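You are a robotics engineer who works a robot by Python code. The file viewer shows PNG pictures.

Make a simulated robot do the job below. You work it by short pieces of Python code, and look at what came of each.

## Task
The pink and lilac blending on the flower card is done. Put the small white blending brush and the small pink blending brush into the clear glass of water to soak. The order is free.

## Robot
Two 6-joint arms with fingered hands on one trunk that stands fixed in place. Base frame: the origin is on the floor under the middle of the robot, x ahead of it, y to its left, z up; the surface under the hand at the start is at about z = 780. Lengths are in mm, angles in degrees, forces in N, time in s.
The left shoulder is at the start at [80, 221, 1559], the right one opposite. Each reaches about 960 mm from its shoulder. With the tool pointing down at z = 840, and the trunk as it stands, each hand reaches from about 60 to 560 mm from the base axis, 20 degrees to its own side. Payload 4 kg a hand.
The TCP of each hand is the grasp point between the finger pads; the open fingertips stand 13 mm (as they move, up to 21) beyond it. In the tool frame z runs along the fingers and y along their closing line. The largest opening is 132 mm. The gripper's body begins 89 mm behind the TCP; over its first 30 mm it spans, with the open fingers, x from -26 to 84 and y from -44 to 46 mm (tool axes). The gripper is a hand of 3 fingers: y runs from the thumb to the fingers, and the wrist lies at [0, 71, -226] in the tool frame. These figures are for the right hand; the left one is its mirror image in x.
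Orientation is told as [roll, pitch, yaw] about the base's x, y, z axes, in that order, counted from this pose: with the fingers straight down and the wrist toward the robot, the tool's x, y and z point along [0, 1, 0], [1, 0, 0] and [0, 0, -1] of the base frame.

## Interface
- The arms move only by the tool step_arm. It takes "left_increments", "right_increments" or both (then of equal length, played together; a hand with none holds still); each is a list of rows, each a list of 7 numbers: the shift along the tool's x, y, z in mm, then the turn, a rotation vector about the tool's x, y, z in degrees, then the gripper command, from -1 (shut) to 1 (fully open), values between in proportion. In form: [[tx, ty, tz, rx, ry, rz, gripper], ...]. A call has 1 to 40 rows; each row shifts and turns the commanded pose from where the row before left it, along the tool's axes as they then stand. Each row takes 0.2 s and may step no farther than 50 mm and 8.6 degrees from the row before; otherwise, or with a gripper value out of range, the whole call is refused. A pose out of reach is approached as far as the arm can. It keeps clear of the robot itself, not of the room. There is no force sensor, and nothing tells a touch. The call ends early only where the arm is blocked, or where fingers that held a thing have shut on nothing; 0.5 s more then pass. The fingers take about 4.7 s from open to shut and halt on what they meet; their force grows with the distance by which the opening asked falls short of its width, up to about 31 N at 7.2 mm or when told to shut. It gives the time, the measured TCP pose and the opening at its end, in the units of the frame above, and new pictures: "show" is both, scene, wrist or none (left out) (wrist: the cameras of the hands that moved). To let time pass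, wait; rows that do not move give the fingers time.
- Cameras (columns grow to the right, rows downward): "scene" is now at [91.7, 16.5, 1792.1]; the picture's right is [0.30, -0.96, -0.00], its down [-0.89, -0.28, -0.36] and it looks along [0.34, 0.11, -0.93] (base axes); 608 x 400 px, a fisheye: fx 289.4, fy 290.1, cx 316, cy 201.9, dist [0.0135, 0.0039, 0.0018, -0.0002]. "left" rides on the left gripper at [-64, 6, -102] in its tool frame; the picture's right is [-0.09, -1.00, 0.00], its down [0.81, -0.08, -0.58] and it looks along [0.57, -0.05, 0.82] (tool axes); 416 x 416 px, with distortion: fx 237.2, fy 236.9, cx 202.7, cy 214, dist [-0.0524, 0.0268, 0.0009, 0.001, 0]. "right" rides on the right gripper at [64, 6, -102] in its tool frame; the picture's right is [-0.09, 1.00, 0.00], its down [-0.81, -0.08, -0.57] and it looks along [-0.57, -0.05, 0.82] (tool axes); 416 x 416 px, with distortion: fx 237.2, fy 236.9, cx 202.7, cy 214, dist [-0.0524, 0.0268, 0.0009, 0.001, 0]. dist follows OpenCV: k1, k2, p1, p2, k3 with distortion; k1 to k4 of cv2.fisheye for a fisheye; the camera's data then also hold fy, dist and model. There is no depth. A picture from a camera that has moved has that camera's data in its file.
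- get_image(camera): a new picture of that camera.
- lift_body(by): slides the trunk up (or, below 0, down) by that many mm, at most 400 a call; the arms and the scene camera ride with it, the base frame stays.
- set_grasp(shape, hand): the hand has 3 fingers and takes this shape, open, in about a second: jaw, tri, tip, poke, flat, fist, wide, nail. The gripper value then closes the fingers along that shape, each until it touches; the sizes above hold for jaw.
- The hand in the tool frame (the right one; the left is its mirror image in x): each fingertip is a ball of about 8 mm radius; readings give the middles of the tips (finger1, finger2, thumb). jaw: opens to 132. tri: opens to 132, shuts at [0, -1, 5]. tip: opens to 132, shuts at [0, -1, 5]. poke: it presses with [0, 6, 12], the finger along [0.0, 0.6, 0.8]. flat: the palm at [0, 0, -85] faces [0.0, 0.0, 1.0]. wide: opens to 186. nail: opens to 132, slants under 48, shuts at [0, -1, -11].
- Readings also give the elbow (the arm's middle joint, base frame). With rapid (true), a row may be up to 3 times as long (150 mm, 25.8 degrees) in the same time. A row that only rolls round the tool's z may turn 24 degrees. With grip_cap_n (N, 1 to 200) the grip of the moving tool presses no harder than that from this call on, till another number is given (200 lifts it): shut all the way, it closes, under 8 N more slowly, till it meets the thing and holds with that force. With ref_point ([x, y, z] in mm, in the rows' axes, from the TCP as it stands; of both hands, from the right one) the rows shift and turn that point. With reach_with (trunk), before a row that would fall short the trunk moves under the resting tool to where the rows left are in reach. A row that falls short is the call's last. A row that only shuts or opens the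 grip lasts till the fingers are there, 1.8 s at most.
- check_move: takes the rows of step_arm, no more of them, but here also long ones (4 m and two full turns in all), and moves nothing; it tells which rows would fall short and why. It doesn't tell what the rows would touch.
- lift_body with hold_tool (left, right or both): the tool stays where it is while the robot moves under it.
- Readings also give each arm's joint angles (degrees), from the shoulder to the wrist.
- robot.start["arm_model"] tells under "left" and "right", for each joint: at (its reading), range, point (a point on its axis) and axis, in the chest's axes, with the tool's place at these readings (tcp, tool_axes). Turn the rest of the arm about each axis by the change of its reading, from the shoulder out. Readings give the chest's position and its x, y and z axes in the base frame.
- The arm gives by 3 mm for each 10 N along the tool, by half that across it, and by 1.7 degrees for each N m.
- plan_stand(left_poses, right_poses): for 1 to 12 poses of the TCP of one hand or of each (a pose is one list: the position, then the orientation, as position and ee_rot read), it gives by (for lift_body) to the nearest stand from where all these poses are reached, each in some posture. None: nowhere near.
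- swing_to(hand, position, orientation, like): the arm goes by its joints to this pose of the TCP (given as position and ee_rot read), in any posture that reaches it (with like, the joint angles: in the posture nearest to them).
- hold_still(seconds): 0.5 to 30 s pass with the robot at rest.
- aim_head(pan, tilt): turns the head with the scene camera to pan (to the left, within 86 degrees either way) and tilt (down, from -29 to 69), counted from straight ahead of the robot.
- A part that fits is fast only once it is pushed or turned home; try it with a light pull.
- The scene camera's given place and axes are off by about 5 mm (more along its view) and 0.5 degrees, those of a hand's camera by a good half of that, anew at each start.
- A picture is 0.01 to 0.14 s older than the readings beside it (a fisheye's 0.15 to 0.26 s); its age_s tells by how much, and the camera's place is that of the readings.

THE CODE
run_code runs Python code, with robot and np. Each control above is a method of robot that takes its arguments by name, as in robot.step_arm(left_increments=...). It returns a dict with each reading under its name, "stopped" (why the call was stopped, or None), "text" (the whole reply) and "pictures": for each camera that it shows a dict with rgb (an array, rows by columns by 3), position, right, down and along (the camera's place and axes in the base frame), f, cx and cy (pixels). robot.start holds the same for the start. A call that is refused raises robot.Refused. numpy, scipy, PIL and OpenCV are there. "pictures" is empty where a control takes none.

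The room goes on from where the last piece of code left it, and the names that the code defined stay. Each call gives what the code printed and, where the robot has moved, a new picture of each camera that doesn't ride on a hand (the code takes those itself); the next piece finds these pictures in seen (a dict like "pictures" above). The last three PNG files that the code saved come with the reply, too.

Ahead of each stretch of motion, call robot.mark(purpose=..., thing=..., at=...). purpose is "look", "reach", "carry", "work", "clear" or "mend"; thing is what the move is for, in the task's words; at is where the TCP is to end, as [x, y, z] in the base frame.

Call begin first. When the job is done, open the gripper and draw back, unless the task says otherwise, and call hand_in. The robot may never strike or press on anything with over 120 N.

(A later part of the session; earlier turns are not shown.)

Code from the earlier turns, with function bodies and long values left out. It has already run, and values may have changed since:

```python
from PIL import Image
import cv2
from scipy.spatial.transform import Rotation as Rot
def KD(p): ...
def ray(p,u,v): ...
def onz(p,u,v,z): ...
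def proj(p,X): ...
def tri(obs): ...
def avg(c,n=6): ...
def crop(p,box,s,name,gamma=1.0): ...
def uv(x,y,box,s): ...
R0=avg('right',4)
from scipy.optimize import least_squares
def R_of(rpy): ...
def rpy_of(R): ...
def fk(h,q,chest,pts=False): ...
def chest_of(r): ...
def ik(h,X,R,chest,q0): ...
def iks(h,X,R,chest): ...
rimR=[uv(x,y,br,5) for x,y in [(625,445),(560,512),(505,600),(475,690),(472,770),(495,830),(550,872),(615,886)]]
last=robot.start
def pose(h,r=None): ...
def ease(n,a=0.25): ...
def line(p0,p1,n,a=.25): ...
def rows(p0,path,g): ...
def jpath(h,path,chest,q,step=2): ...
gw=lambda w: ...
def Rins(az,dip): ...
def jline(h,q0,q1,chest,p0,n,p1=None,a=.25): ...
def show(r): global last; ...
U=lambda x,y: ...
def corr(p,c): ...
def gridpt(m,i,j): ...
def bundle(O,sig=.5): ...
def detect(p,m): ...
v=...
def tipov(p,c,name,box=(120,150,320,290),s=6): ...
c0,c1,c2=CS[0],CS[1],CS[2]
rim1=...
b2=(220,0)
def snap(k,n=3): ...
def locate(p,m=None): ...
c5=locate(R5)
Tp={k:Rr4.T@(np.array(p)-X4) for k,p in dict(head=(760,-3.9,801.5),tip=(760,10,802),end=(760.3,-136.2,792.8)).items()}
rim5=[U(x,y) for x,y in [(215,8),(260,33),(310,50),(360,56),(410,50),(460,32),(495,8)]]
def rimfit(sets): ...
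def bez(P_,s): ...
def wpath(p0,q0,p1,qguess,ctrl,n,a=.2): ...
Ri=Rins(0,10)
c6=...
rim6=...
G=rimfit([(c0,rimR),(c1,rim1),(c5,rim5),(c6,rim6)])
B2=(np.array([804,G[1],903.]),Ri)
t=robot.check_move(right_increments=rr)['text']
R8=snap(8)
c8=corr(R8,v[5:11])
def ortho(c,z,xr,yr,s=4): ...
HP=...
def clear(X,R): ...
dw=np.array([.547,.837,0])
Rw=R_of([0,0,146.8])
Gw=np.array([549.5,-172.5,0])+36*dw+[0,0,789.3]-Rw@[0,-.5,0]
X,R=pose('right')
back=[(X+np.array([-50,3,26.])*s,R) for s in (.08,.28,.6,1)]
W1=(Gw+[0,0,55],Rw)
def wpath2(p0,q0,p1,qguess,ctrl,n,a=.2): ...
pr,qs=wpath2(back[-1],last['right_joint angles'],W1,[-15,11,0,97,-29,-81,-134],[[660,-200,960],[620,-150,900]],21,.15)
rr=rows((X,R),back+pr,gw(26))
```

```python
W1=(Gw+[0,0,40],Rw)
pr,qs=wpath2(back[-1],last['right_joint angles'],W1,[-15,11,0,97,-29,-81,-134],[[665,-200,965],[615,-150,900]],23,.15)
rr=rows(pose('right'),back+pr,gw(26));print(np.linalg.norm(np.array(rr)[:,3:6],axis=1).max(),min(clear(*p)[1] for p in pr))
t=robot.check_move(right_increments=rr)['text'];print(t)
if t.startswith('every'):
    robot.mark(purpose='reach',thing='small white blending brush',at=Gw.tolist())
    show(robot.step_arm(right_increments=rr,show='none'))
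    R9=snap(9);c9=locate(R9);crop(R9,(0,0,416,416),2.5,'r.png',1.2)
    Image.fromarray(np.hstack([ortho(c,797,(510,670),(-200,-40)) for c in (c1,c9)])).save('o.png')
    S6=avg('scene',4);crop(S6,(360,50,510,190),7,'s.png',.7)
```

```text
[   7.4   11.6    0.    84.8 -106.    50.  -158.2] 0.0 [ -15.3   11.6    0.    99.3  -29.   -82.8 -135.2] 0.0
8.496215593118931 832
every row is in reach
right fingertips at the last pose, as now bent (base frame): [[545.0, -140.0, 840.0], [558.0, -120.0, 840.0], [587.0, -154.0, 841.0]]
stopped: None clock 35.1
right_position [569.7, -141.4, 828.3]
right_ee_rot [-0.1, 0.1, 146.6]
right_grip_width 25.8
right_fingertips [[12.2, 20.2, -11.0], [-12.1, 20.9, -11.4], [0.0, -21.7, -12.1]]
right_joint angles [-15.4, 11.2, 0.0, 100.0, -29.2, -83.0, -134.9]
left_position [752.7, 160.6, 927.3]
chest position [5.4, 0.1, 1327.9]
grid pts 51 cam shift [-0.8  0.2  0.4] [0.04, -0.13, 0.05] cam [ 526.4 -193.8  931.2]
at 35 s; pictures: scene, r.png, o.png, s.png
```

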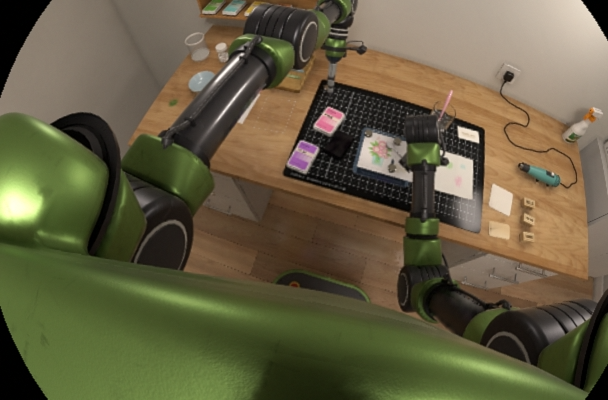

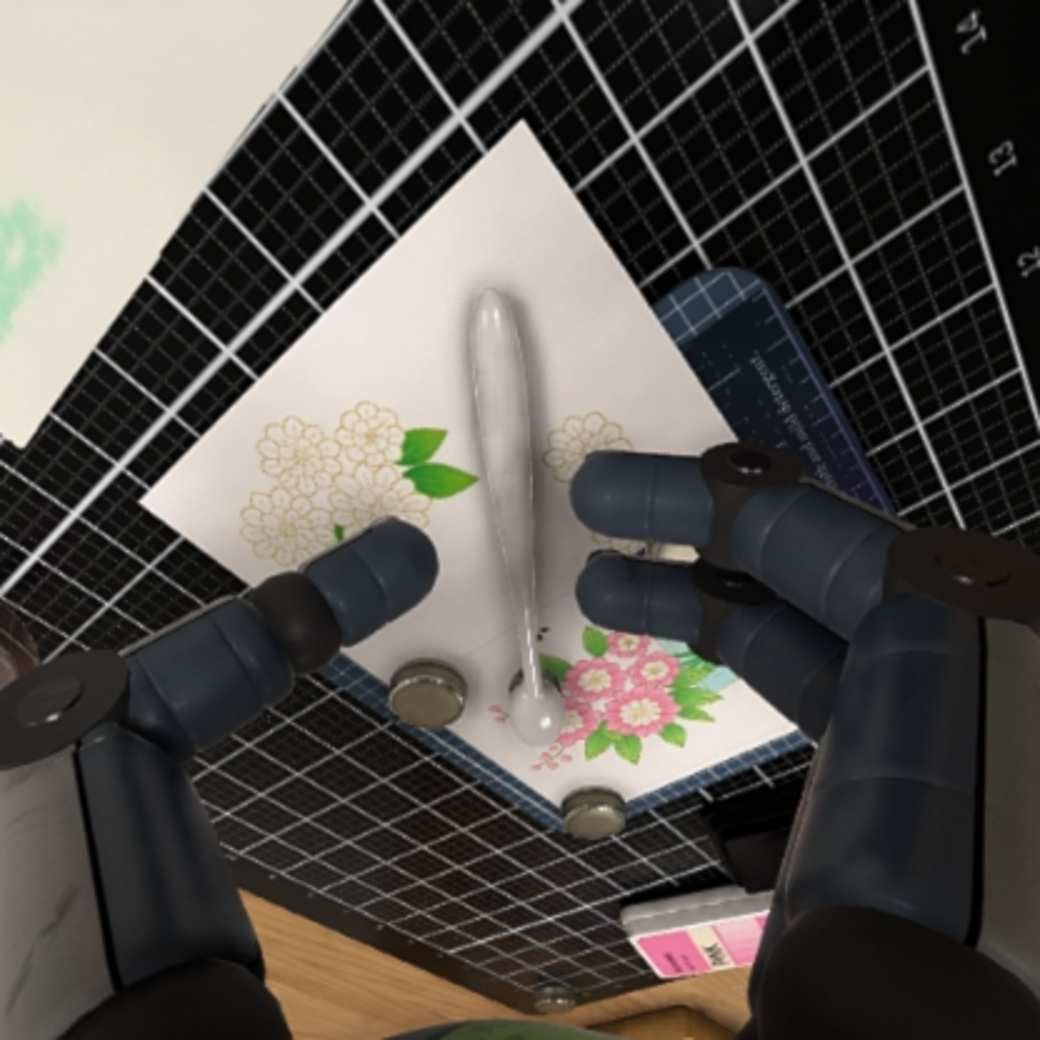

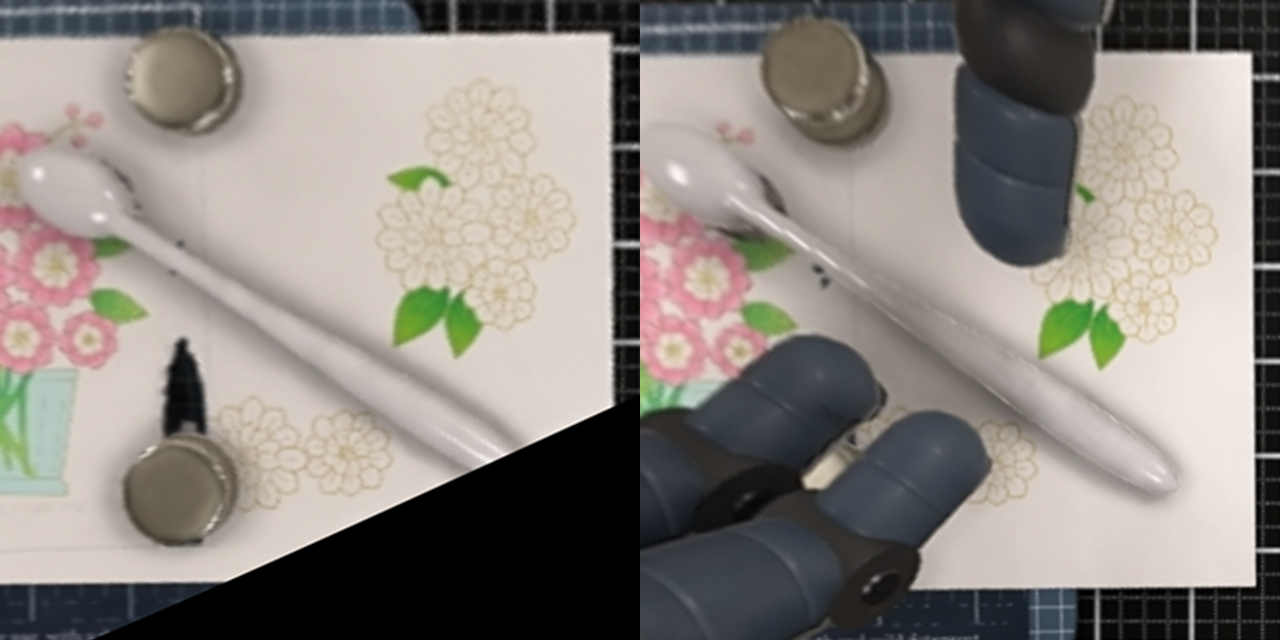

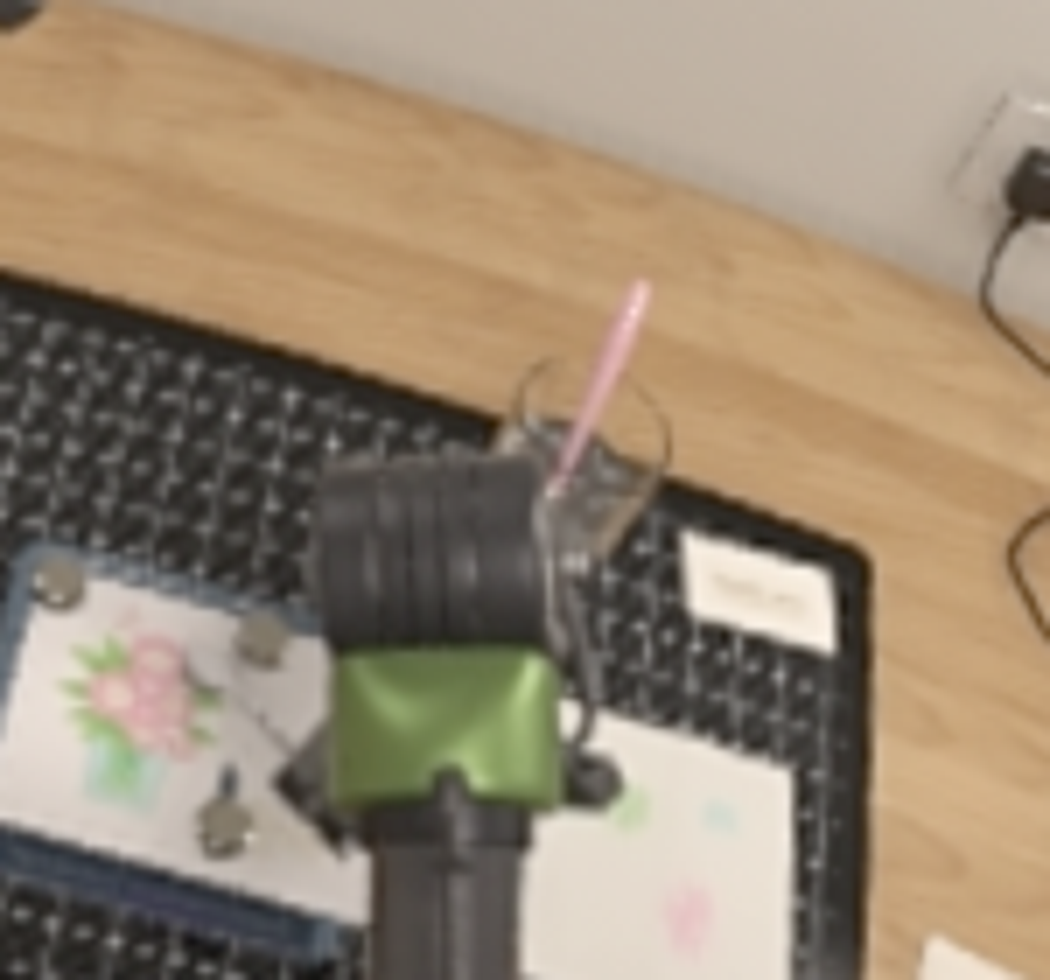

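```python
print('corner',tri([(c0,*U(312,272)),(c9,*U(523,119))]),tri([(c0,*U(661,233)),(c1,*U(443,273)),(c9,*U(139,501))]))
print('leaf',tri([(c0,*U(434,82)),(c1,*U(661,133)),(c9,*U(479,479))]),tri([(c0,*U(433,139)),(c1,*U(627,102)),(c9,*U(448,428))]))
we=tri([(c0,*uv(277,678,(110,0),8)),(c9,*U(490,289))]);wt=tri([(c1,*uv(555,856,b2,6)),(c2,*U(943,476)),(c9,*U(539,745))]);wh=tri([(c1,*uv(532,782,b2,6)),(c2,*U(969,432)),(c9,*U(536,712))])
print(we,wt,wh)
X,R=pose('right');Xt=X+[-.8,.2,.4]
for p in (we[0],wh[0],onz(c9,*U(501,400),797),onz(c9,*U(508,480),798),onz(c9,*U(521,580),799)): print(R.T@(p-Xt))
print('width',np.linalg.norm(onz(c9,*U(473,390),797)-onz(c9,*U(527,385),797)))
```

```text
corner (array([ 523.3, -193.5,  789.4]), [0.0, 0.0]) (array([ 663.1, -192.7,  790.2]), [0.4, 0.4, 0.1])
leaf (array([ 583. , -137. ,  790.5]), [0.1, 0.2, 0.1]) (array([ 579.9, -153.3,  789.5]), [0.1, 0.1, 0.2])
(array([ 548.9, -173.5,  792.4]), [0.3, 0.3]) (array([629.4, -50.5, 806.6]), [1.0, 1.0, 0.6]) (array([621.8, -61.3, 802.3]), [0.3, 0.2, 0.1])
[38.  -1.  36.3]
[-95.8  -0.1  26.6]
[13.3 -0.7 31.7]
[-8.1 -1.1 30.7]
[-40.7  -0.6  29.8]
width 12.809016371971707
at 35 s; pictures: none, as the robot has not moved
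```

```python
X,R=pose('right')
pr=line((X,R),(X+[0,0,-40.3]+R@[1.5,0,0],R),5,.4)
show(robot.step_arm(right_increments=rows((X,R),pr,gw(26)),show='none'))
show(robot.step_arm(right_increments=[[0,0,0,0,0,0,-1]],grip_cap_n=5,show='none'))
R10=snap(10);c10=locate(R10);crop(R10,(0,0,416,416),2.5,'r.png',1.2)
```

```text
stopped: None clock 36.4
right_position [568.4, -143.7, 788.7]
right_ee_rot [0.0, 0.1, 146.6]
right_grip_width 25.8
right_fingertips [[12.2, 20.2, -11.0], [-12.1, 20.9, -11.4], [0.0, -21.7, -12.1]]
right_joint angles [-15.3, 9.7, 0.0, 95.2, -29.7, -77.6, -131.9]
left_position [752.7, 160.5, 927.3]
chest position [5.4, 0.1, 1327.9]
stopped: None clock 37.9
right_position [568.5, -143.7, 788.9]
right_ee_rot [-0.1, 0.1, 146.6]
right_grip_width 3.9
right_fingertips [[11.7, 10.0, -9.6], [-12.3, 11.0, -9.9], [0.1, -11.3, -12.2]]
right_joint angles [-15.3, 9.7, 0.0, 95.2, -29.7, -77.6, -131.9]
left_position [753.8, 160.2, 927.5]
chest position [5.3, 0.1, 1327.9]
grid pts 36 cam shift [-0.6  0.2  1.1] [-0.01, -0.03, -0.01] cam [ 525.  -195.1  892.1]
at 38 s; pictures: scene, r.png
```

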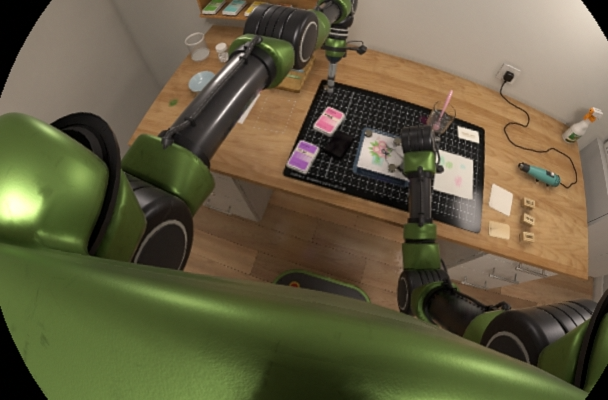

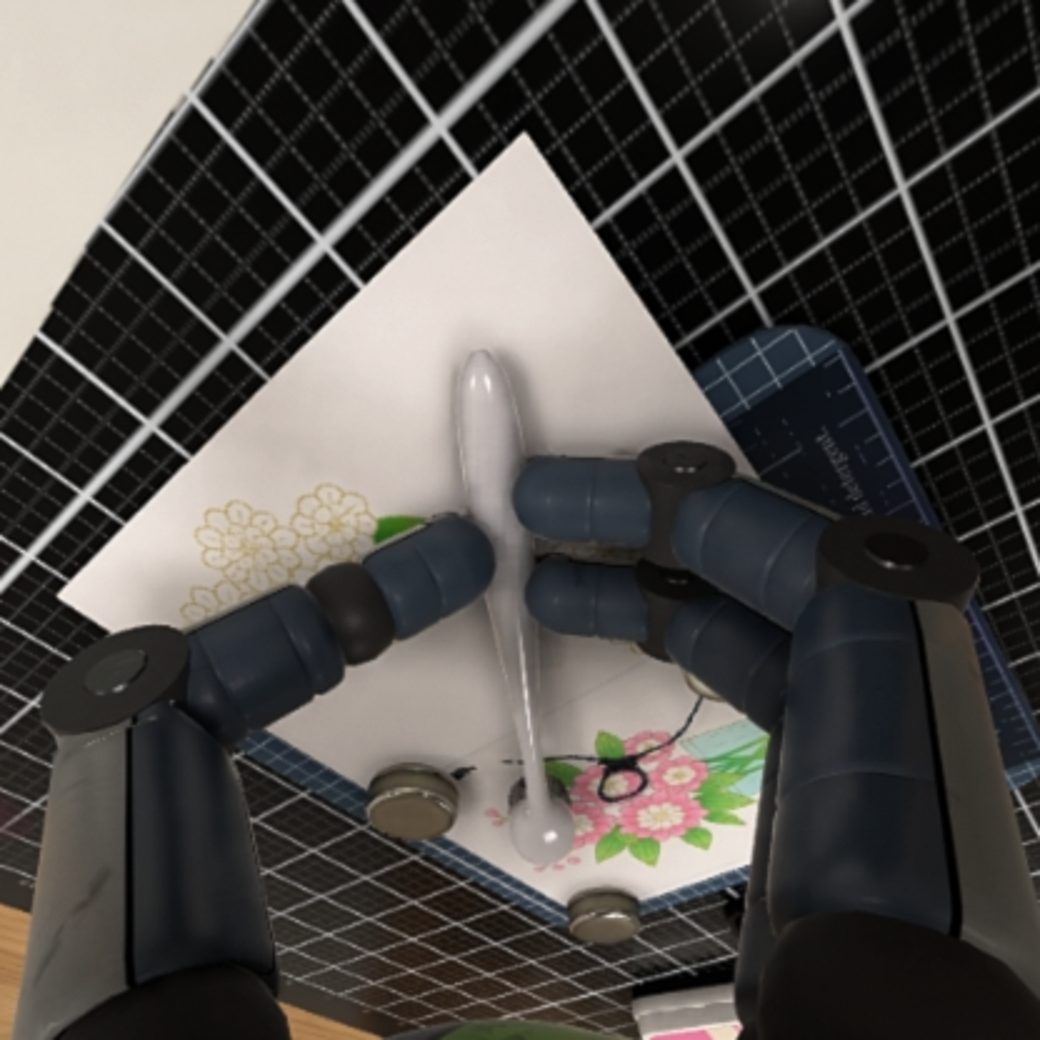

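```python
robot.mark(purpose='carry',thing='small white blending brush',at=[790,-200,912])
X,R=pose('right')
pr=[(X+[0,0,dz],R) for dz in np.cumsum([4,7,8,8])]
show(robot.step_arm(right_increments=rows((X,R),pr,-1),show='none'))
R11=snap(11);c11=locate(R11)
a=crop(R10,(150,120,260,360),4,'a.png',1.2);b_=crop(R11,(150,120,260,360),4,'a.png',1.2)
Image.fromarray(np.hstack([np.array(a),np.array(b_)])).save('a.png');crop(R11,(0,0,416,416),2.5,'r.png',1.2)
```

```text
stopped: None clock 39.1
right_position [567.8, -145.3, 816.9]
right_ee_rot [-0.1, 0.1, 146.5]
right_grip_width 3.1
right_fingertips [[11.7, 10.0, -9.6], [-11.4, 9.8, -10.3], [-0.5, -9.7, -12.4]]
right_joint angles [-15.2, 10.5, 0.0, 99.0, -29.2, -81.3, -134.2]
left_position [753.9, 160.2, 927.4]
chest position [5.4, 0.1, 1327.8]
grid pts 44 cam shift [-0.8  0.2  1.1] [0.03, -0.01, -0.05] cam [ 525.  -196.4  919.4]
at 39 s; pictures: scene, a.png, r.png
```

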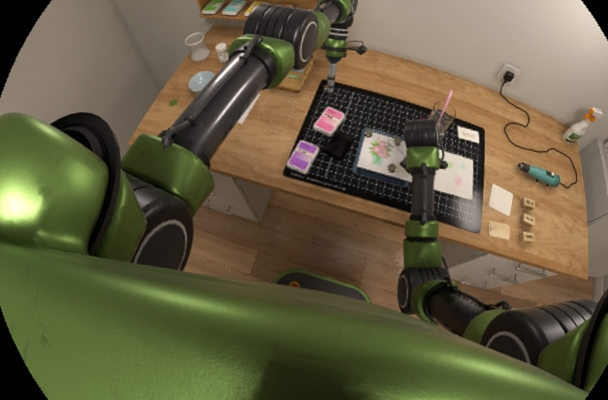

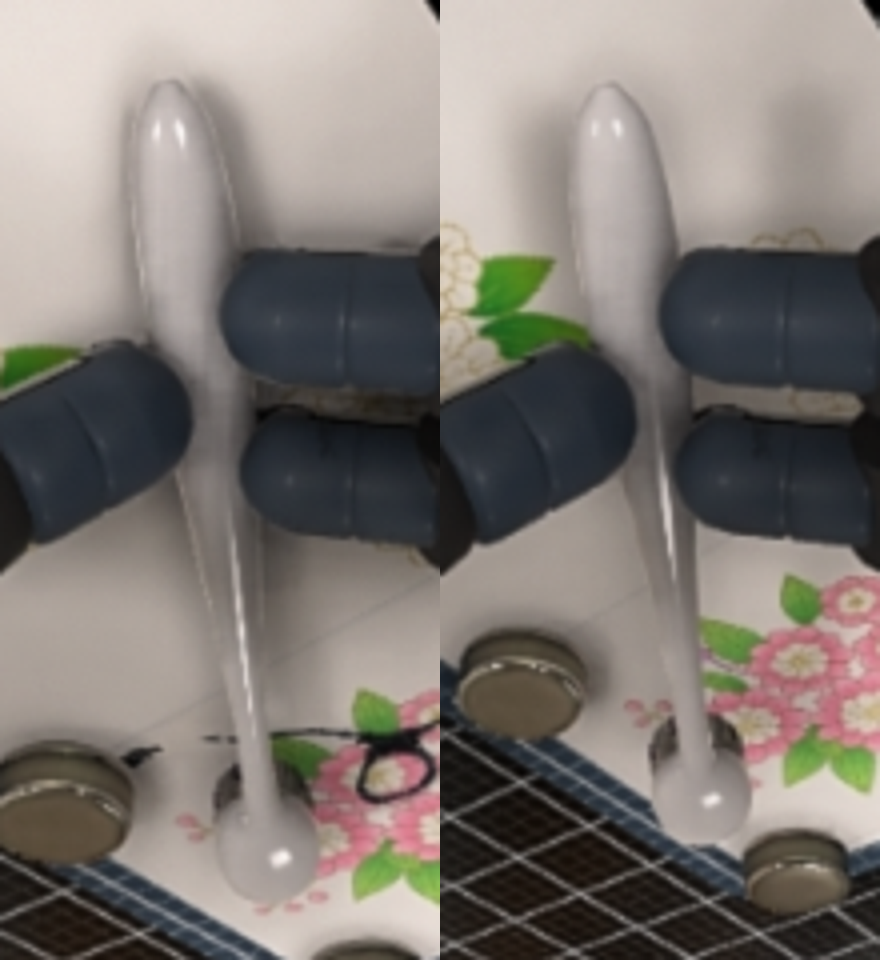

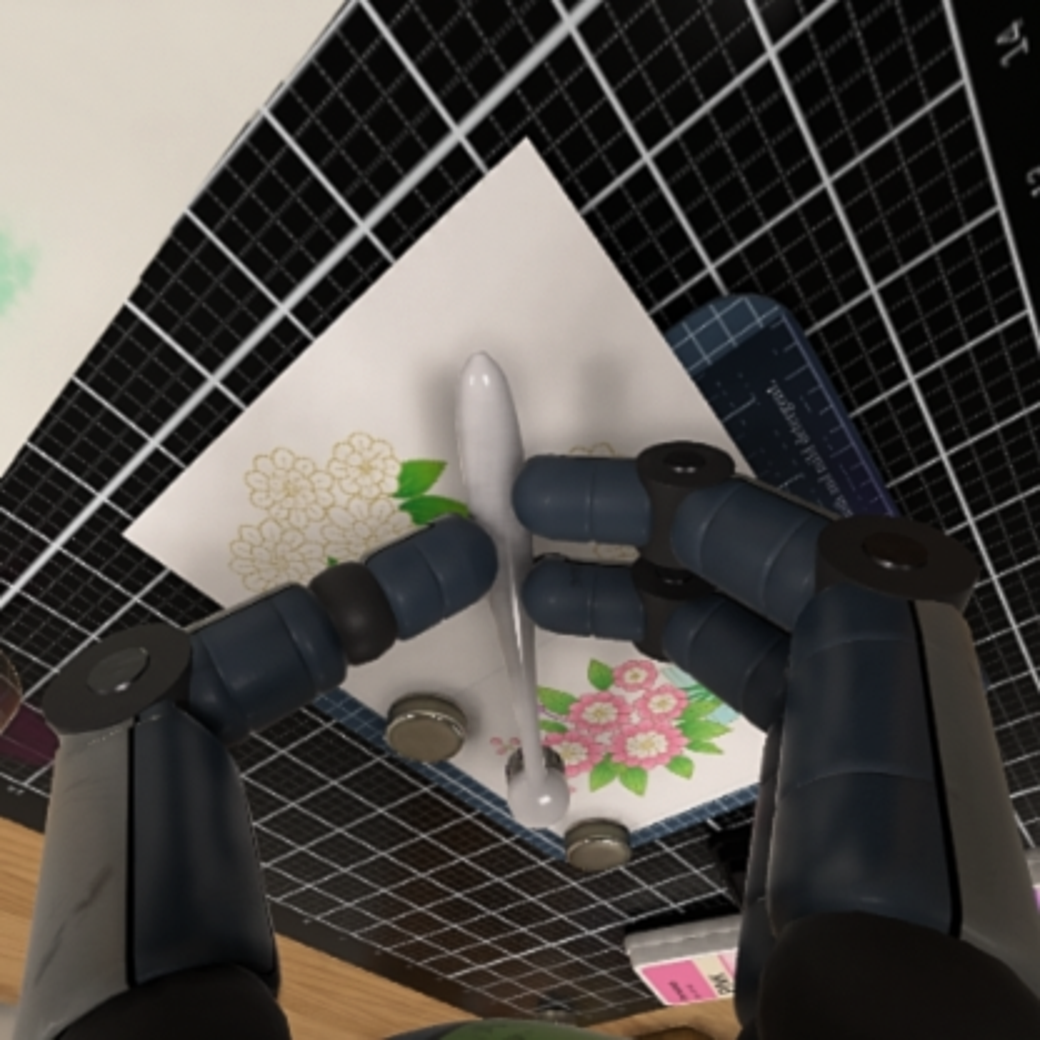

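```python
def shift(a,b,box):
    A=a['rgb'].astype(np.float32).mean(2);B=b['rgb'].astype(np.float32).mean(2);x0,y0,x1,y1=box;m=8
    T=cv2.resize(A[y0:y1,x0:x1],None,fx=8,fy=8,interpolation=cv2.INTER_CUBIC);I=cv2.resize(B[y0-m:y1+m,x0-m:x1+m],None,fx=8,fy=8,interpolation=cv2.INTER_CUBIC)
    _,mx,_,l=cv2.minMaxLoc(cv2.matchTemplate(I,T,cv2.TM_CCOEFF_NORMED));return l[0]/8-m,l[1]/8-m,round(mx,2)
for i in range(3):
    r=robot.get_image(camera='right');p=r['pictures']['right'];print(r.get('clock'),r.get('right_grip_width'),shift(R11,p,(203,296,228,332)))
crop(p,(150,120,260,360),4,'a.png',1.2)
```

```text
None None (0.0, 0.0, 1.0)
None None (0.0, 0.0, 1.0)
None None (0.0, 0.0, 1.0)
at 39 s; pictures: a.png
```

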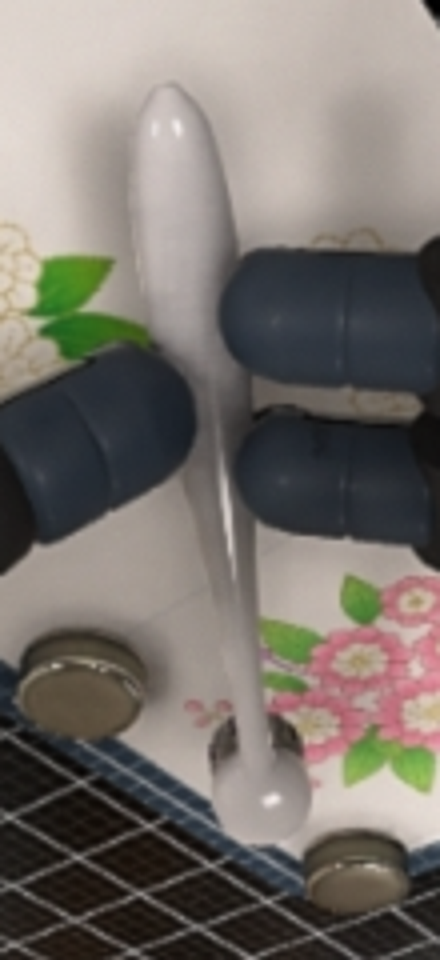

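```python
show(robot.hold_still(seconds=1.0))
R12=snap(12);print(shift(R11,R12,(203,296,228,332)),shift(R11,R12,(180,135,208,170)),'bg',shift(R11,R12,(152,275,190,308)),'thumb',shift(R11,R12,(175,208,202,240)))
```

```text
stopped: None clock 40.1
right_position [567.8, -145.3, 816.9]
right_ee_rot [-0.1, 0.1, 146.6]
right_grip_width 3.1
right_fingertips [[11.7, 10.0, -9.6], [-11.4, 9.8, -10.3], [-0.5, -9.7, -12.4]]
right_joint angles [-15.2, 10.5, 0.0, 98.9, -29.2, -81.3, -134.2]
left_position [753.9, 160.2, 927.5]
chest position [5.4, 0.1, 1327.9]
(0.0, 0.0, 1.0) (0.0, 0.0, 1.0) bg (0.125, 0.125, 0.99) thumb (0.0, 0.0, 1.0)
at 40 s; pictures: scene
```

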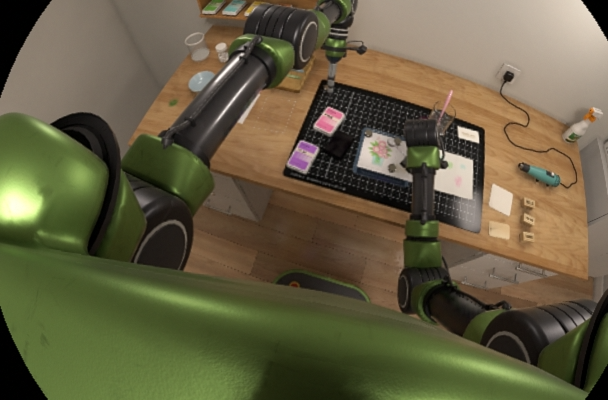

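```python
def intool(p,u,v_,xt):
    c=corr(p,v[5:11]);X,R=p['tcp'];o=R.T@(c['position']-X);d=R.T@ray(c,u,v_);return o+d*(xt-o[0])/d[0]
Tw=dict(tip=intool(R11,*U(540,828),-111),head=intool(R11,*U(538,795),-97.5));print(Tw,intool(R10,*U(543,865),-111),intool(R10,*U(542,830),-97.3))
pe=tri([(c8,*U(523,378)),(S6,*uv(644,281,(360,50),7))]);print('pink end',pe)
print('pink on rim',onz(c8,*U(518,585),882))
for z in [792,796,800,804]:
    h=onz(c8,*U(513,915),z+11);r_=np.array([805.5,-213,880.5]);d=(r_-h)/np.linalg.norm(r_-h);e=h+132.5*d
    print(z,'head',h,'tip',h-14*d,'end',e,proj(c8,e)*2.5)
Ri2=Rins(0,17)
B3=(np.array([766,-194,912.])-Ri2@Tw['tip'],Ri2)
pr,qs=wpath(pose('right'),last['right_joint angles'],B3,[7,18,0,91,-119,57,-137],[[580,-150,930],[680,-180,1020]],28,.2)
for (X,R),q in zip(pr,qs): print(X,'tip',X+R@Tw['tip'],q)
rr=rows(pose('right'),pr,-1);print(np.linalg.norm(np.array(rr)[:,3:6],axis=1))
print(robot.check_move(right_increments=rr)['text'])
```

```text
{'tip': array([-111. ,   -0.7,   -5.4]), 'head': array([-97.5,  -0.3,  -2.5])} [-111.     0.1  -16.8] [-97.3   0.9 -13.6]
pink end (array([ 835.6, -217.5,  914.5]), [0.9, 0.9])
pink on rim [ 802.2 -213.3  882. ]
792 head [ 753.  -204.4  803. ] tip [ 745.2 -203.1  791.5] end [ 827.  -216.5  912.3] [[517.9 410.3]]
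796 head [ 752.2 -204.7  807. ] tip [ 744.  -203.4  795.7] end [ 829.7 -216.8  913.8] [[518.  397.7]]
800 head [ 751.4 -205.   811. ] tip [ 742.8 -203.8  800. ] end [ 832.5 -217.   915.1] [[518.2 386. ]]
804 head [ 750.5 -205.3  815. ] tip [ 741.6 -204.1  804.3] end [ 835.4 -217.2  916.1] [[518.3 375.5]]
[ -14.9   10.9    0.    98.1  -29.   -80.9 -134.3] 0.0 [   5.    22.3    0.    88.6 -122.6   56.7 -132.7] 0.0
[ 567.9 -145.4  818.2] tip [629.1 -52.7 824.2] [ -15.    10.5    0.    98.7  -29.4  -80.4 -134.3]
[ 568.4 -145.5  822.3] tip [627.8 -51.9 829.4] [ -15.6    9.3    0.   100.4  -30.5  -78.7 -134.3]
[ 569.4 -145.9  829. ] tip [625.9 -50.5 837.4] [ -16.4    7.5    0.   102.8  -32.4  -76.  -134.3]
[ 571.2 -146.5  838.2] tip [623.3 -48.8 847.7] [ -17.5    5.3    0.   105.5  -35.   -72.2 -134.2]
[ 574.  -147.4  849.9] tip [620.5 -47.  859.4] [ -18.7    2.9    0.   108.3  -38.4  -67.2 -134.2]
[ 578.3 -148.8  863.9] tip [618.1 -45.3 871.8] [ -19.8    0.3    0.   110.6  -42.4  -61.2 -134.1]
[ 583.6 -150.4  877.7] tip [616.7 -44.4 882.3] [ -20.6   -1.8    0.   112.1  -46.6  -55.1 -134. ]
[ 589.7 -152.2  891.2] tip [616.7 -44.4 890.9] [ -20.9   -3.4    0.   112.9  -50.8  -48.9 -134. ]
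[ 596.8 -154.2  904.1] tip [618.  -45.3 897.9] [ -20.8   -4.7    0.   113.2  -55.   -42.8 -133.9]
[ 604.7 -156.3  916.5] tip [620.8 -47.2 903.5] [ -20.2   -5.6    0.   113.   -59.1  -36.7 -133.8]
[ 613.4 -158.7  928.4] tip [624.9 -50.1 907.7] [ -19.3   -6.     0.   112.5  -63.3  -30.5 -133.8]
[ 622.8 -161.1  939.7] tip [630.4 -54.  910.8] [ -17.9   -6.1    0.   111.7  -67.5  -24.4 -133.7]
[ 633.  -163.6  950.4] tip [637.1 -59.1 912.9] [ -16.3   -5.9    0.   110.7  -71.6  -18.2 -133.6]
[ 643.9 -166.3  960.4] tip [644.9 -65.2 914.2] [ -14.4   -5.3    0.   109.5  -75.8  -12.1 -133.5]
[ 655.5 -168.9  969.8] tip [653.7 -72.4 914.8] [ -12.3   -4.4    0.   108.3  -80.    -6.  -133.5]
[ 667.7 -171.7  978.4] tip [663.2 -80.6 914.8] [ -10.1   -3.2    0.   106.9  -84.1    0.2 -133.4]
[ 680.4 -174.4  986.2] tip [673.5 -89.9 914.4] [  -7.8   -1.6    0.   105.5  -88.3    6.3 -133.3]
[ 693.8 -177.1  993.2] tip [ 684.2 -100.1  913.7] [  -5.6    0.2    0.   104.1  -92.5   12.4 -133.3]
[ 707.7 -179.8  999.4] tip [ 695.3 -111.3  912.8] [  -3.5    2.3    0.   102.6  -96.6   18.6 -133.2]
[ 722.  -182.5 1004.7] tip [ 706.7 -123.3  911.9] [  -1.5    4.7    0.   100.9 -100.8   24.7 -133.1]
[ 736.8 -185.1 1009.1] tip [ 718.2 -136.1  911.1] [   0.4    7.4    0.    99.2 -105.    30.9 -133. ]
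[ 752.1 -187.6 1012.5] tip [ 729.7 -149.4  910.5] [   1.9   10.4    0.    97.3 -109.2   37.  -133. ]
[ 767.5 -189.9 1014.9] tip [ 741.  -162.9  910.4] [   3.2   13.6    0.    95.1 -113.2   43.  -132.9]
[ 780.3 -191.7 1016.1] tip [ 750.2 -174.1  910.6] [   4.    16.5    0.    93.1 -116.6   48.  -132.8]
[ 790.4 -193.1 1016.6] tip [ 757.2 -182.9  911. ] [   4.6   19.     0.    91.3 -119.2   51.8 -132.8]
[ 797.7 -194.  1016.7] tip [ 762.1 -189.1  911.5] [   4.8   20.8    0.    89.9 -121.1   54.5 -132.8]
[ 802.1 -194.5 1016.6] tip [ 765.  -192.8  911.9] [   5.    21.9    0.    89.  -122.2   56.2 -132.7]
[ 803.6 -194.7 1016.6] tip [ 766. -194.  912.] [   5.    22.3    0.    88.6 -122.6   56.7 -132.7]
[0.9 2.5 4.  5.4 6.5 7.6 7.4 7.1 6.9 6.7 6.5 6.4 6.3 6.2 6.2 6.1 6.1 6.1
 6.2 6.2 6.3 6.4 6.3 5.3 4.2 3.  1.8 0.6]
every row is in reach
right fingertips at the last pose, as now bent (base frame): [[798.0, -203.0, 1029.0], [791.0, -203.0, 1006.0], [793.0, -183.0, 1018.0]]
at 40 s; pictures: scene
```

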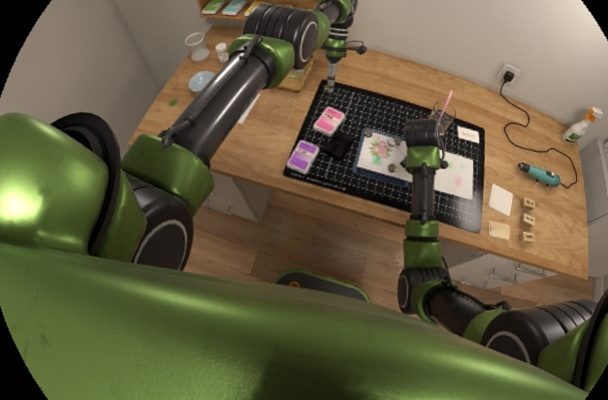

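```python
robot.mark(purpose='carry',thing='small white blending brush',at=[801,-229,908])
B3=(np.array([765,-228,912.])-Ri2@Tw['tip'],Ri2)
pr,qs=wpath(pose('right'),last['right_joint angles'],B3,[7,18,0,91,-119,57,-137],[[585,-152,930],[690,-205,1020]],28,.2)
rr=rows(pose('right'),pr,-1);print(np.linalg.norm(np.array(rr)[:,3:6],axis=1).max(),[round((X+R@Tw['tip'])[2]) for X,R in pr])
t=robot.check_move(right_increments=rr)['text'];print(t)
if t.startswith('every'):
    show(robot.step_arm(right_increments=rr,show='none'))
    R13=snap(13);c13=locate(R13);crop(R13,(0,0,416,416),2.5,'r.png');crop(R13,(130,260,280,416),6,'a.png',.8)
```

```text
[ -14.9   10.9    0.    98.1  -29.   -80.9 -134.3] 0.0 [   8.8   22.8    0.    87.9 -119.9   59.6 -135.2] 0.0
7.576836584332027 [824, 829, 837, 848, 860, 872, 882, 891, 898, 903, 907, 911, 913, 914, 914, 914, 914, 913, 912, 912, 911, 910, 910, 911, 911, 911, 912, 912]
every row is in reach
right fingertips at the last pose, as now bent (base frame): [[797.0, -237.0, 1029.0], [790.0, -237.0, 1006.0], [792.0, -217.0, 1018.0]]
stopped: None clock 46.5
right_position [803.4, -226.0, 1014.8]
right_ee_rot [73.1, 0.3, -90.1]
right_grip_width 3.7
right_fingertips [[11.7, 9.5, -10.1], [-12.3, 10.2, -11.7], [-0.3, -11.4, -12.4]]
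right_joint angles [8.5, 22.2, 0.0, 88.9, -120.0, 59.2, -134.8]
left_position [754.3, 159.8, 927.5]
chest position [5.9, -0.4, 1327.9]
grid pts 13 cam shift [ 0.2 -0.5  0.1] [0.07, 0.18, -0.04] cam [ 725.9 -234.1 1109.3]
at 47 s; pictures: scene, r.png, a.png
```

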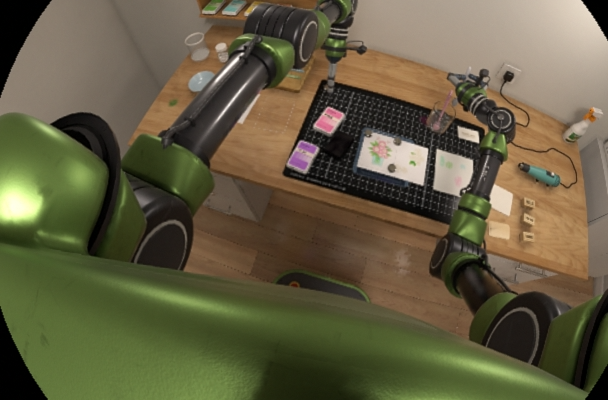

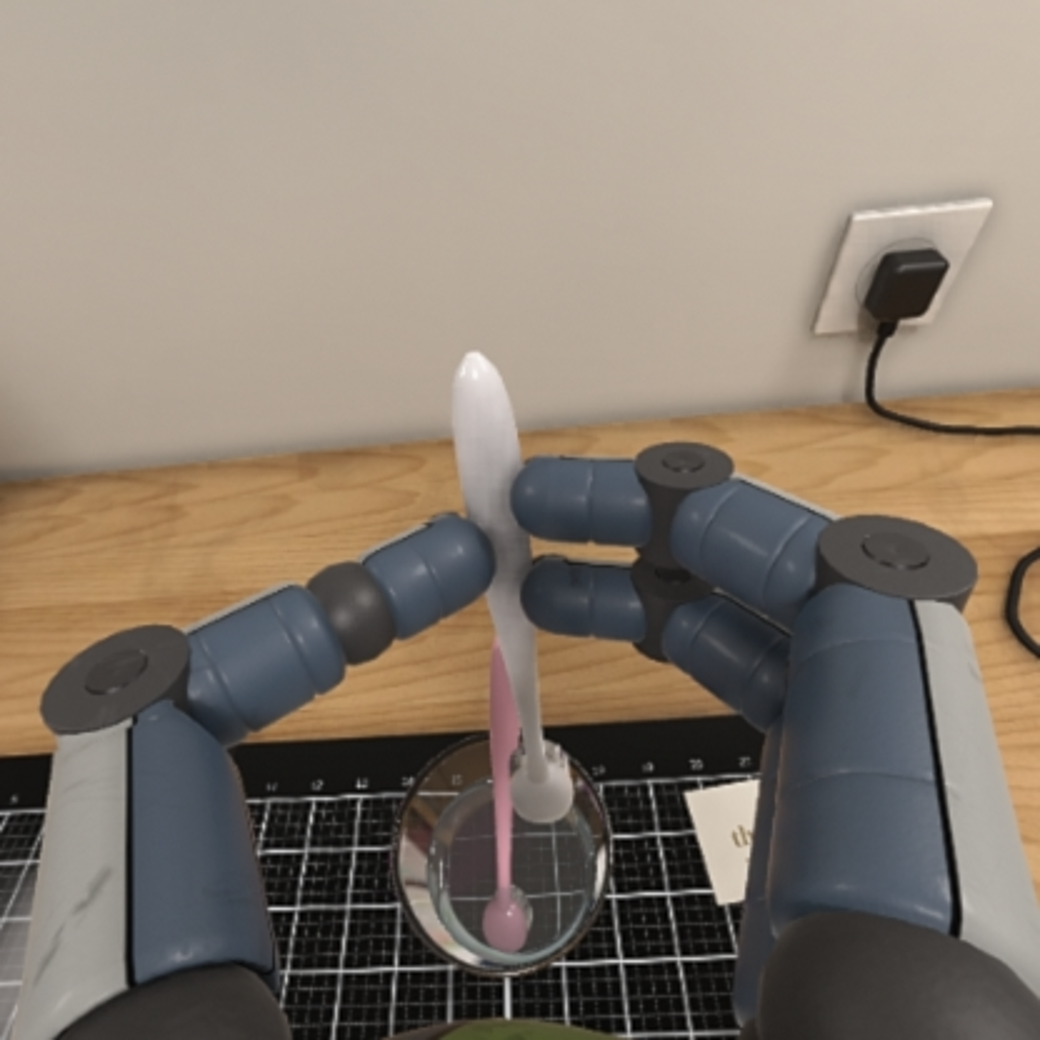

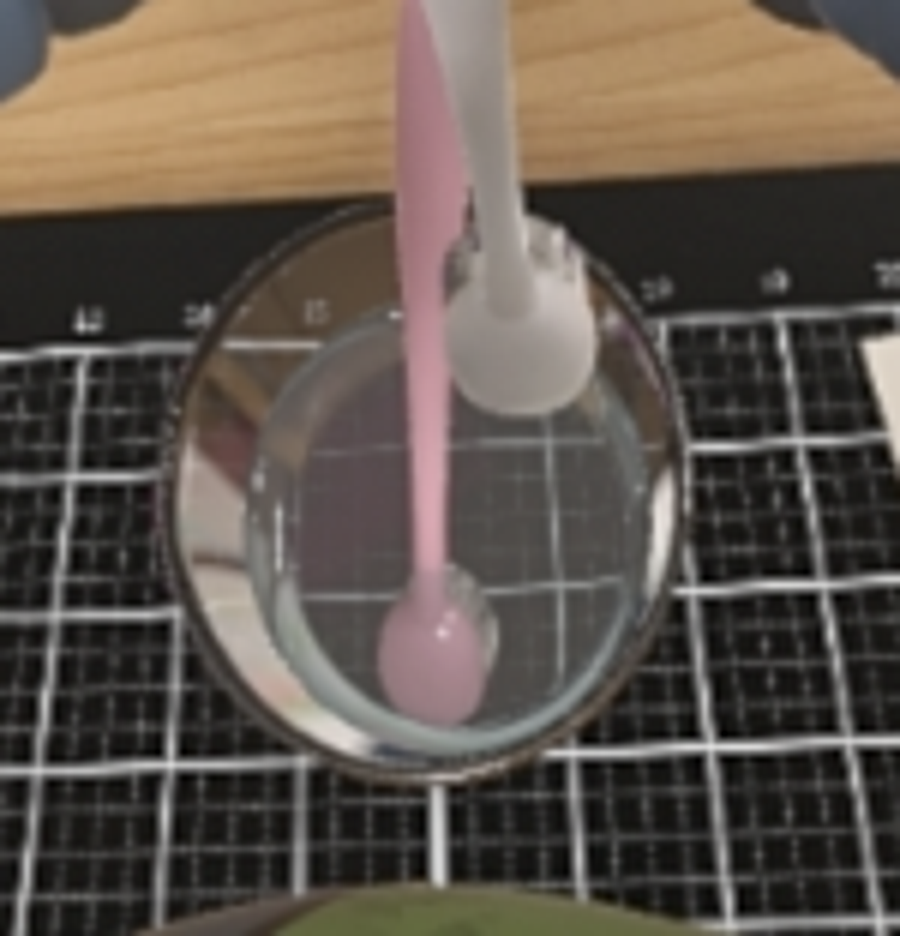

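```python
Tw=dict(tip=intool(R13,*U(544,823),-111),head=intool(R13,*U(542,790),-97.5));X,R=pose('right')
print(Tw,X+R@Tw['tip'],X+R@Tw['head'])
print('pink head',onz(c13,*U(505,925),811),'shaft',onz(c13,*U(503,830),848))
B4=(np.array([763,-228.5,803.])-Ri2@Tw['tip'],Ri2);print(B4[0],clear(*B4))
pr=line((X,R),B4,10,.35);rr=rows((X,R),pr,-1)
t=robot.check_move(right_increments=rr)['text'];print(t)
if t.startswith('every') and B4[0][2]>903:
    show(robot.step_arm(right_increments=rr,show='none'))
    R14=snap(14);crop(R14,(0,0,416,416),2.5,'r.png')
```

```text
{'tip': array([-111. ,    1. ,   -3.2]), 'head': array([-97.5,   1.4,  -0.2])} [ 768.1 -226.4  909.5] [ 774.8 -226.8  921.6]
pink head [ 749.6 -205.   811. ] shaft [ 779.9 -208.7  848. ]
[ 798.5 -227.5  908.2] (np.float64(7.6), 886)
every row is in reach
right fingertips at the last pose, as now bent (base frame): [[791.0, -239.0, 923.0], [784.0, -239.0, 900.0], [787.0, -218.0, 912.0]]
stopped: None clock 48.9
right_position [797.0, -228.3, 909.3]
right_ee_rot [72.8, -0.2, -90.1]
right_grip_width 3.7
right_fingertips [[11.7, 9.5, -10.1], [-12.3, 10.2, -11.7], [-0.3, -11.4, -12.4]]
right_joint angles [8.8, 19.4, 0.0, 75.6, -110.6, 52.8, -152.3]
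left_position [754.2, 159.8, 927.4]
chest position [5.8, -0.4, 1327.9]
at 49 s; pictures: scene, r.png
```

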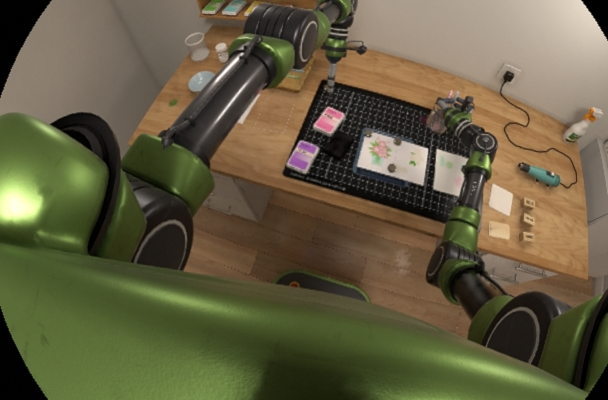

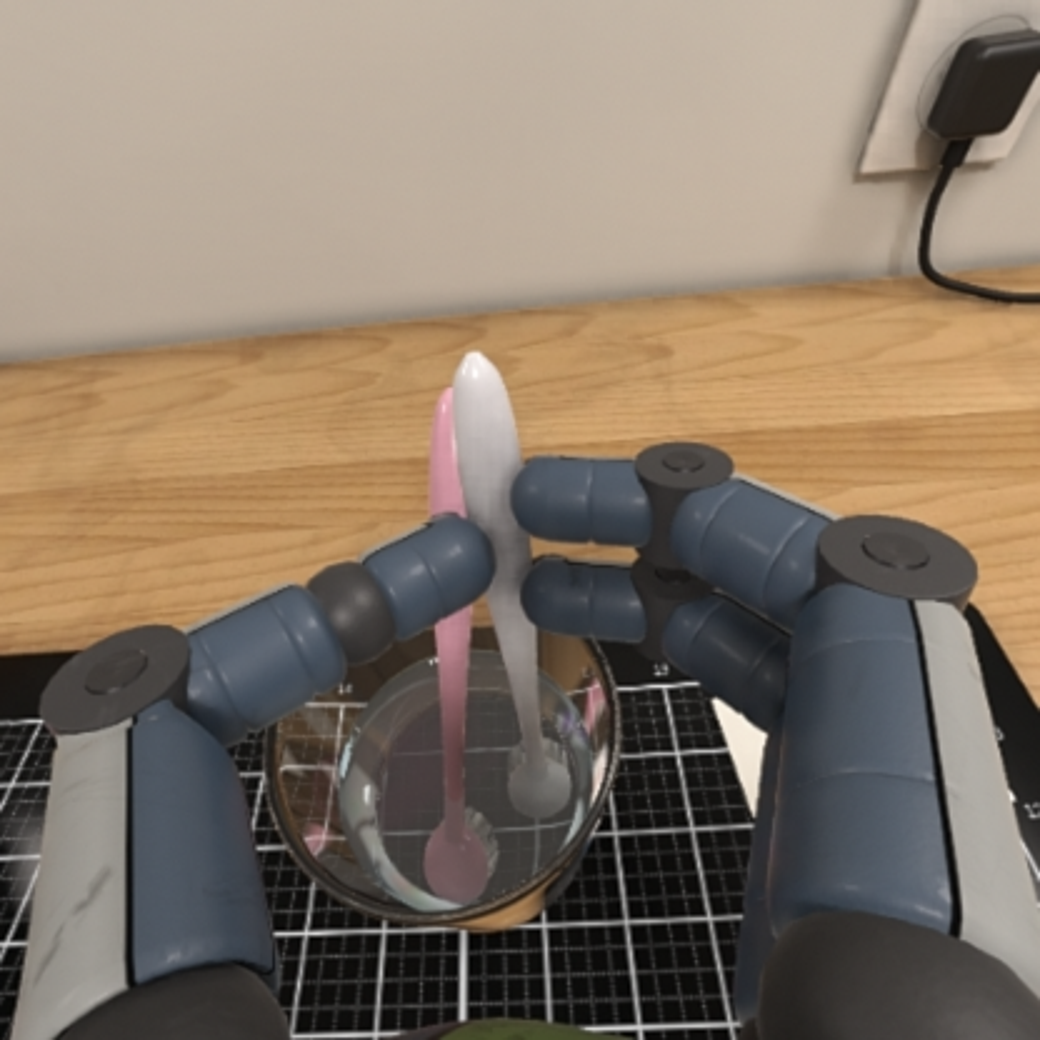

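```python
robot.mark(purpose='clear',thing='small white blending brush',at=[690,-250,1010])
show(robot.step_arm(right_increments=[[0,0,0,0,0,0,gw(26)]],show='none'))
R15=snap(15);crop(R15,(0,0,416,416),2.5,'r.png')
X,R=pose('right')
pr=line((X,R),(np.array([690,-250,1010.]),R),10,.35);gs=np.r_[gw(30),gw(35),np.linspace(gw(42),1,8)]
rr=rows((X,R),pr,gs);jpath('right',pr,chest_of(last),last['right_joint angles'],3)
print(robot.check_move(right_increments=rr)['text'])
```

```text
stopped: None clock 50.1
right_position [797.1, -228.8, 909.0]
right_ee_rot [72.8, -0.3, -90.1]
right_grip_width 24.4
right_fingertips [[11.8, 20.8, -10.1], [-11.3, 20.3, -9.3], [0.4, -21.3, -11.4]]
right_joint angles [8.9, 19.5, 0.0, 75.5, -110.6, 52.8, -152.3]
left_position [754.2, 159.8, 927.4]
chest position [5.8, -0.4, 1327.9]
0 [ 794.8 -229.3  911.2] [   8.9   19.6    0.    75.2 -110.7   52.9 -152.3] 0.0
3 [ 759.8 -236.2  944.1] [  10.4   14.4    0.    88.1 -115.    57.2 -144.4] 0.0
6 [ 711.  -245.9  990.2] [  12.9    8.8    0.   103.3 -118.6   63.7 -135.7] 0.0
9 [ 690. -250. 1010.] [  14.1    7.     0.   109.2 -119.4   66.6 -132.4] 0.0
every row is in reach
right fingertips at the last pose, as now bent (base frame): [[685.0, -271.0, 1024.0], [678.0, -270.0, 1001.0], [679.0, -228.0, 1013.0]]
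at 50 s; pictures: scene, r.png
```

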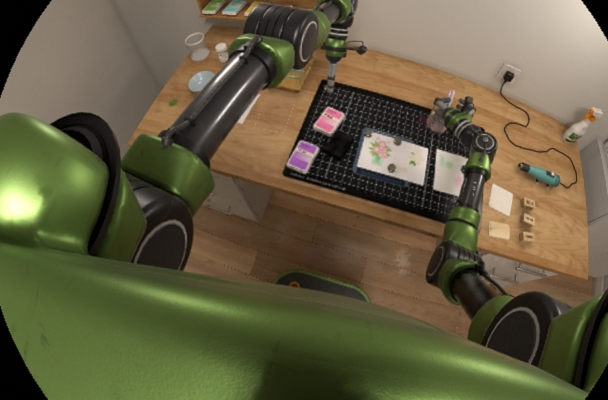

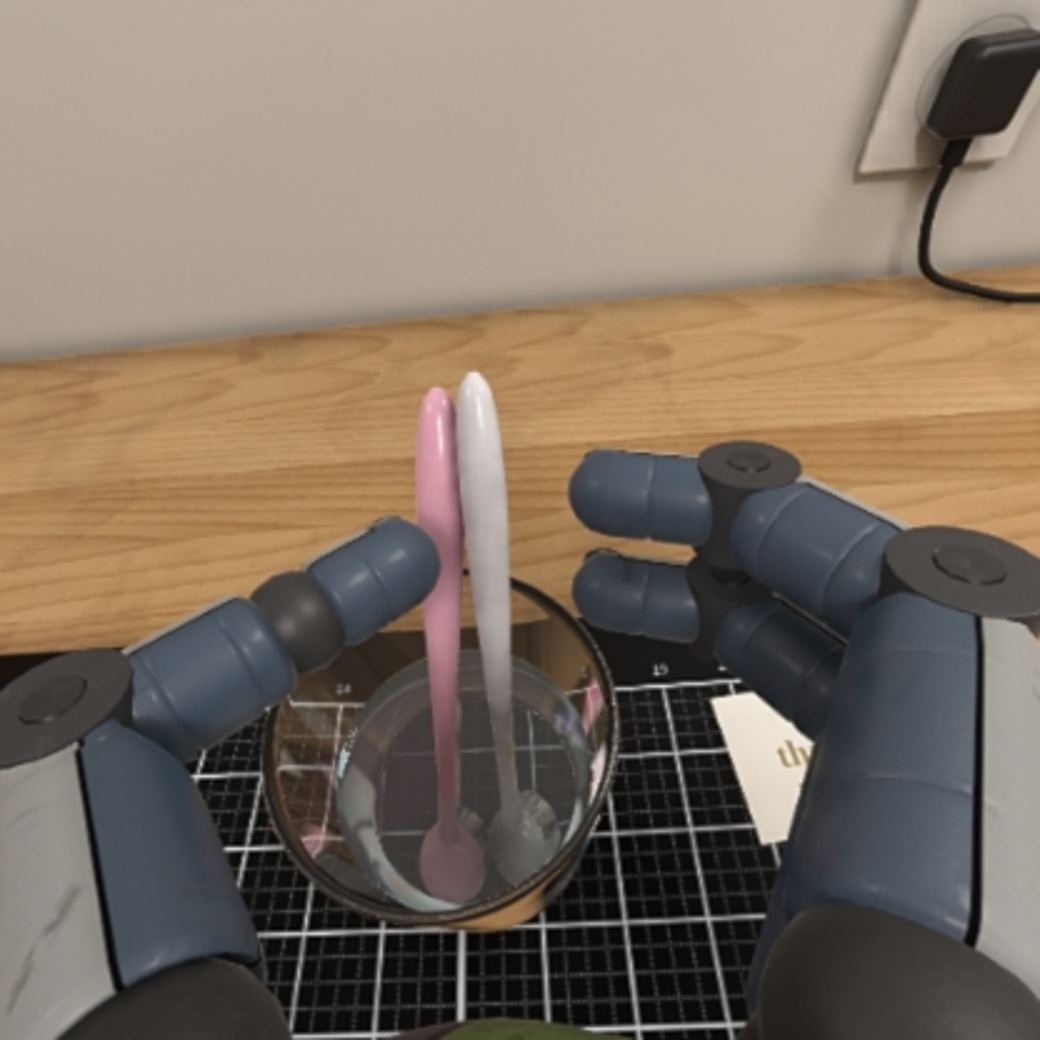

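```python
X,R=pose('right')
pr=line((X,R),(np.array([685,-250,1010.]),R),13,.3);gs=np.r_[gw(29),gw(35),gw(42),np.linspace(gw(50),1,10)]
show(robot.step_arm(right_increments=rows((X,R),pr,gs),grip_cap_n=200,show='none'))
R16=snap(16);c16=locate(R16);crop(R16,(0,0,416,416),2.5,'r.png')
S7=avg('scene',5);crop(S7,(270,50,590,260),4,'s.png',.8)
a=np.linspace(0,2*np.pi,40);q=proj(c16,np.stack([G[0]+G[2]*np.cos(a),G[1]+G[2]*np.sin(a),G[3]+0*a],1))
box=(100,170,260,340);im=np.array(crop(R16,box,6,'a.png',.8))
for x,y in (q-box[:2]+.5)*6: cv2.circle(im,(int(x),int(y)),2,(0,255,0),-1)
Image.fromarray(im).save('a.png')
```

```text
stopped: None clock 53.1
right_position [686.4, -249.7, 1008.2]
right_ee_rot [72.8, -0.3, -90.1]
right_grip_width 131.6
right_fingertips [[11.3, 74.1, 4.8], [-12.0, 73.9, 5.2], [0.0, -75.9, 4.2]]
right_joint angles [14.3, 5.9, 0.0, 110.6, -119.3, 66.8, -132.3]
left_position [753.8, 159.8, 927.5]
chest position [4.4, -0.4, 1328.0]
grid pts 37 cam shift [-0.2 -0.8  1.7] [0.01, 0.11, 0.16] cam [ 608.7 -256.5 1103.8]
at 53 s; pictures: scene, r.png, s.png, a.png
```

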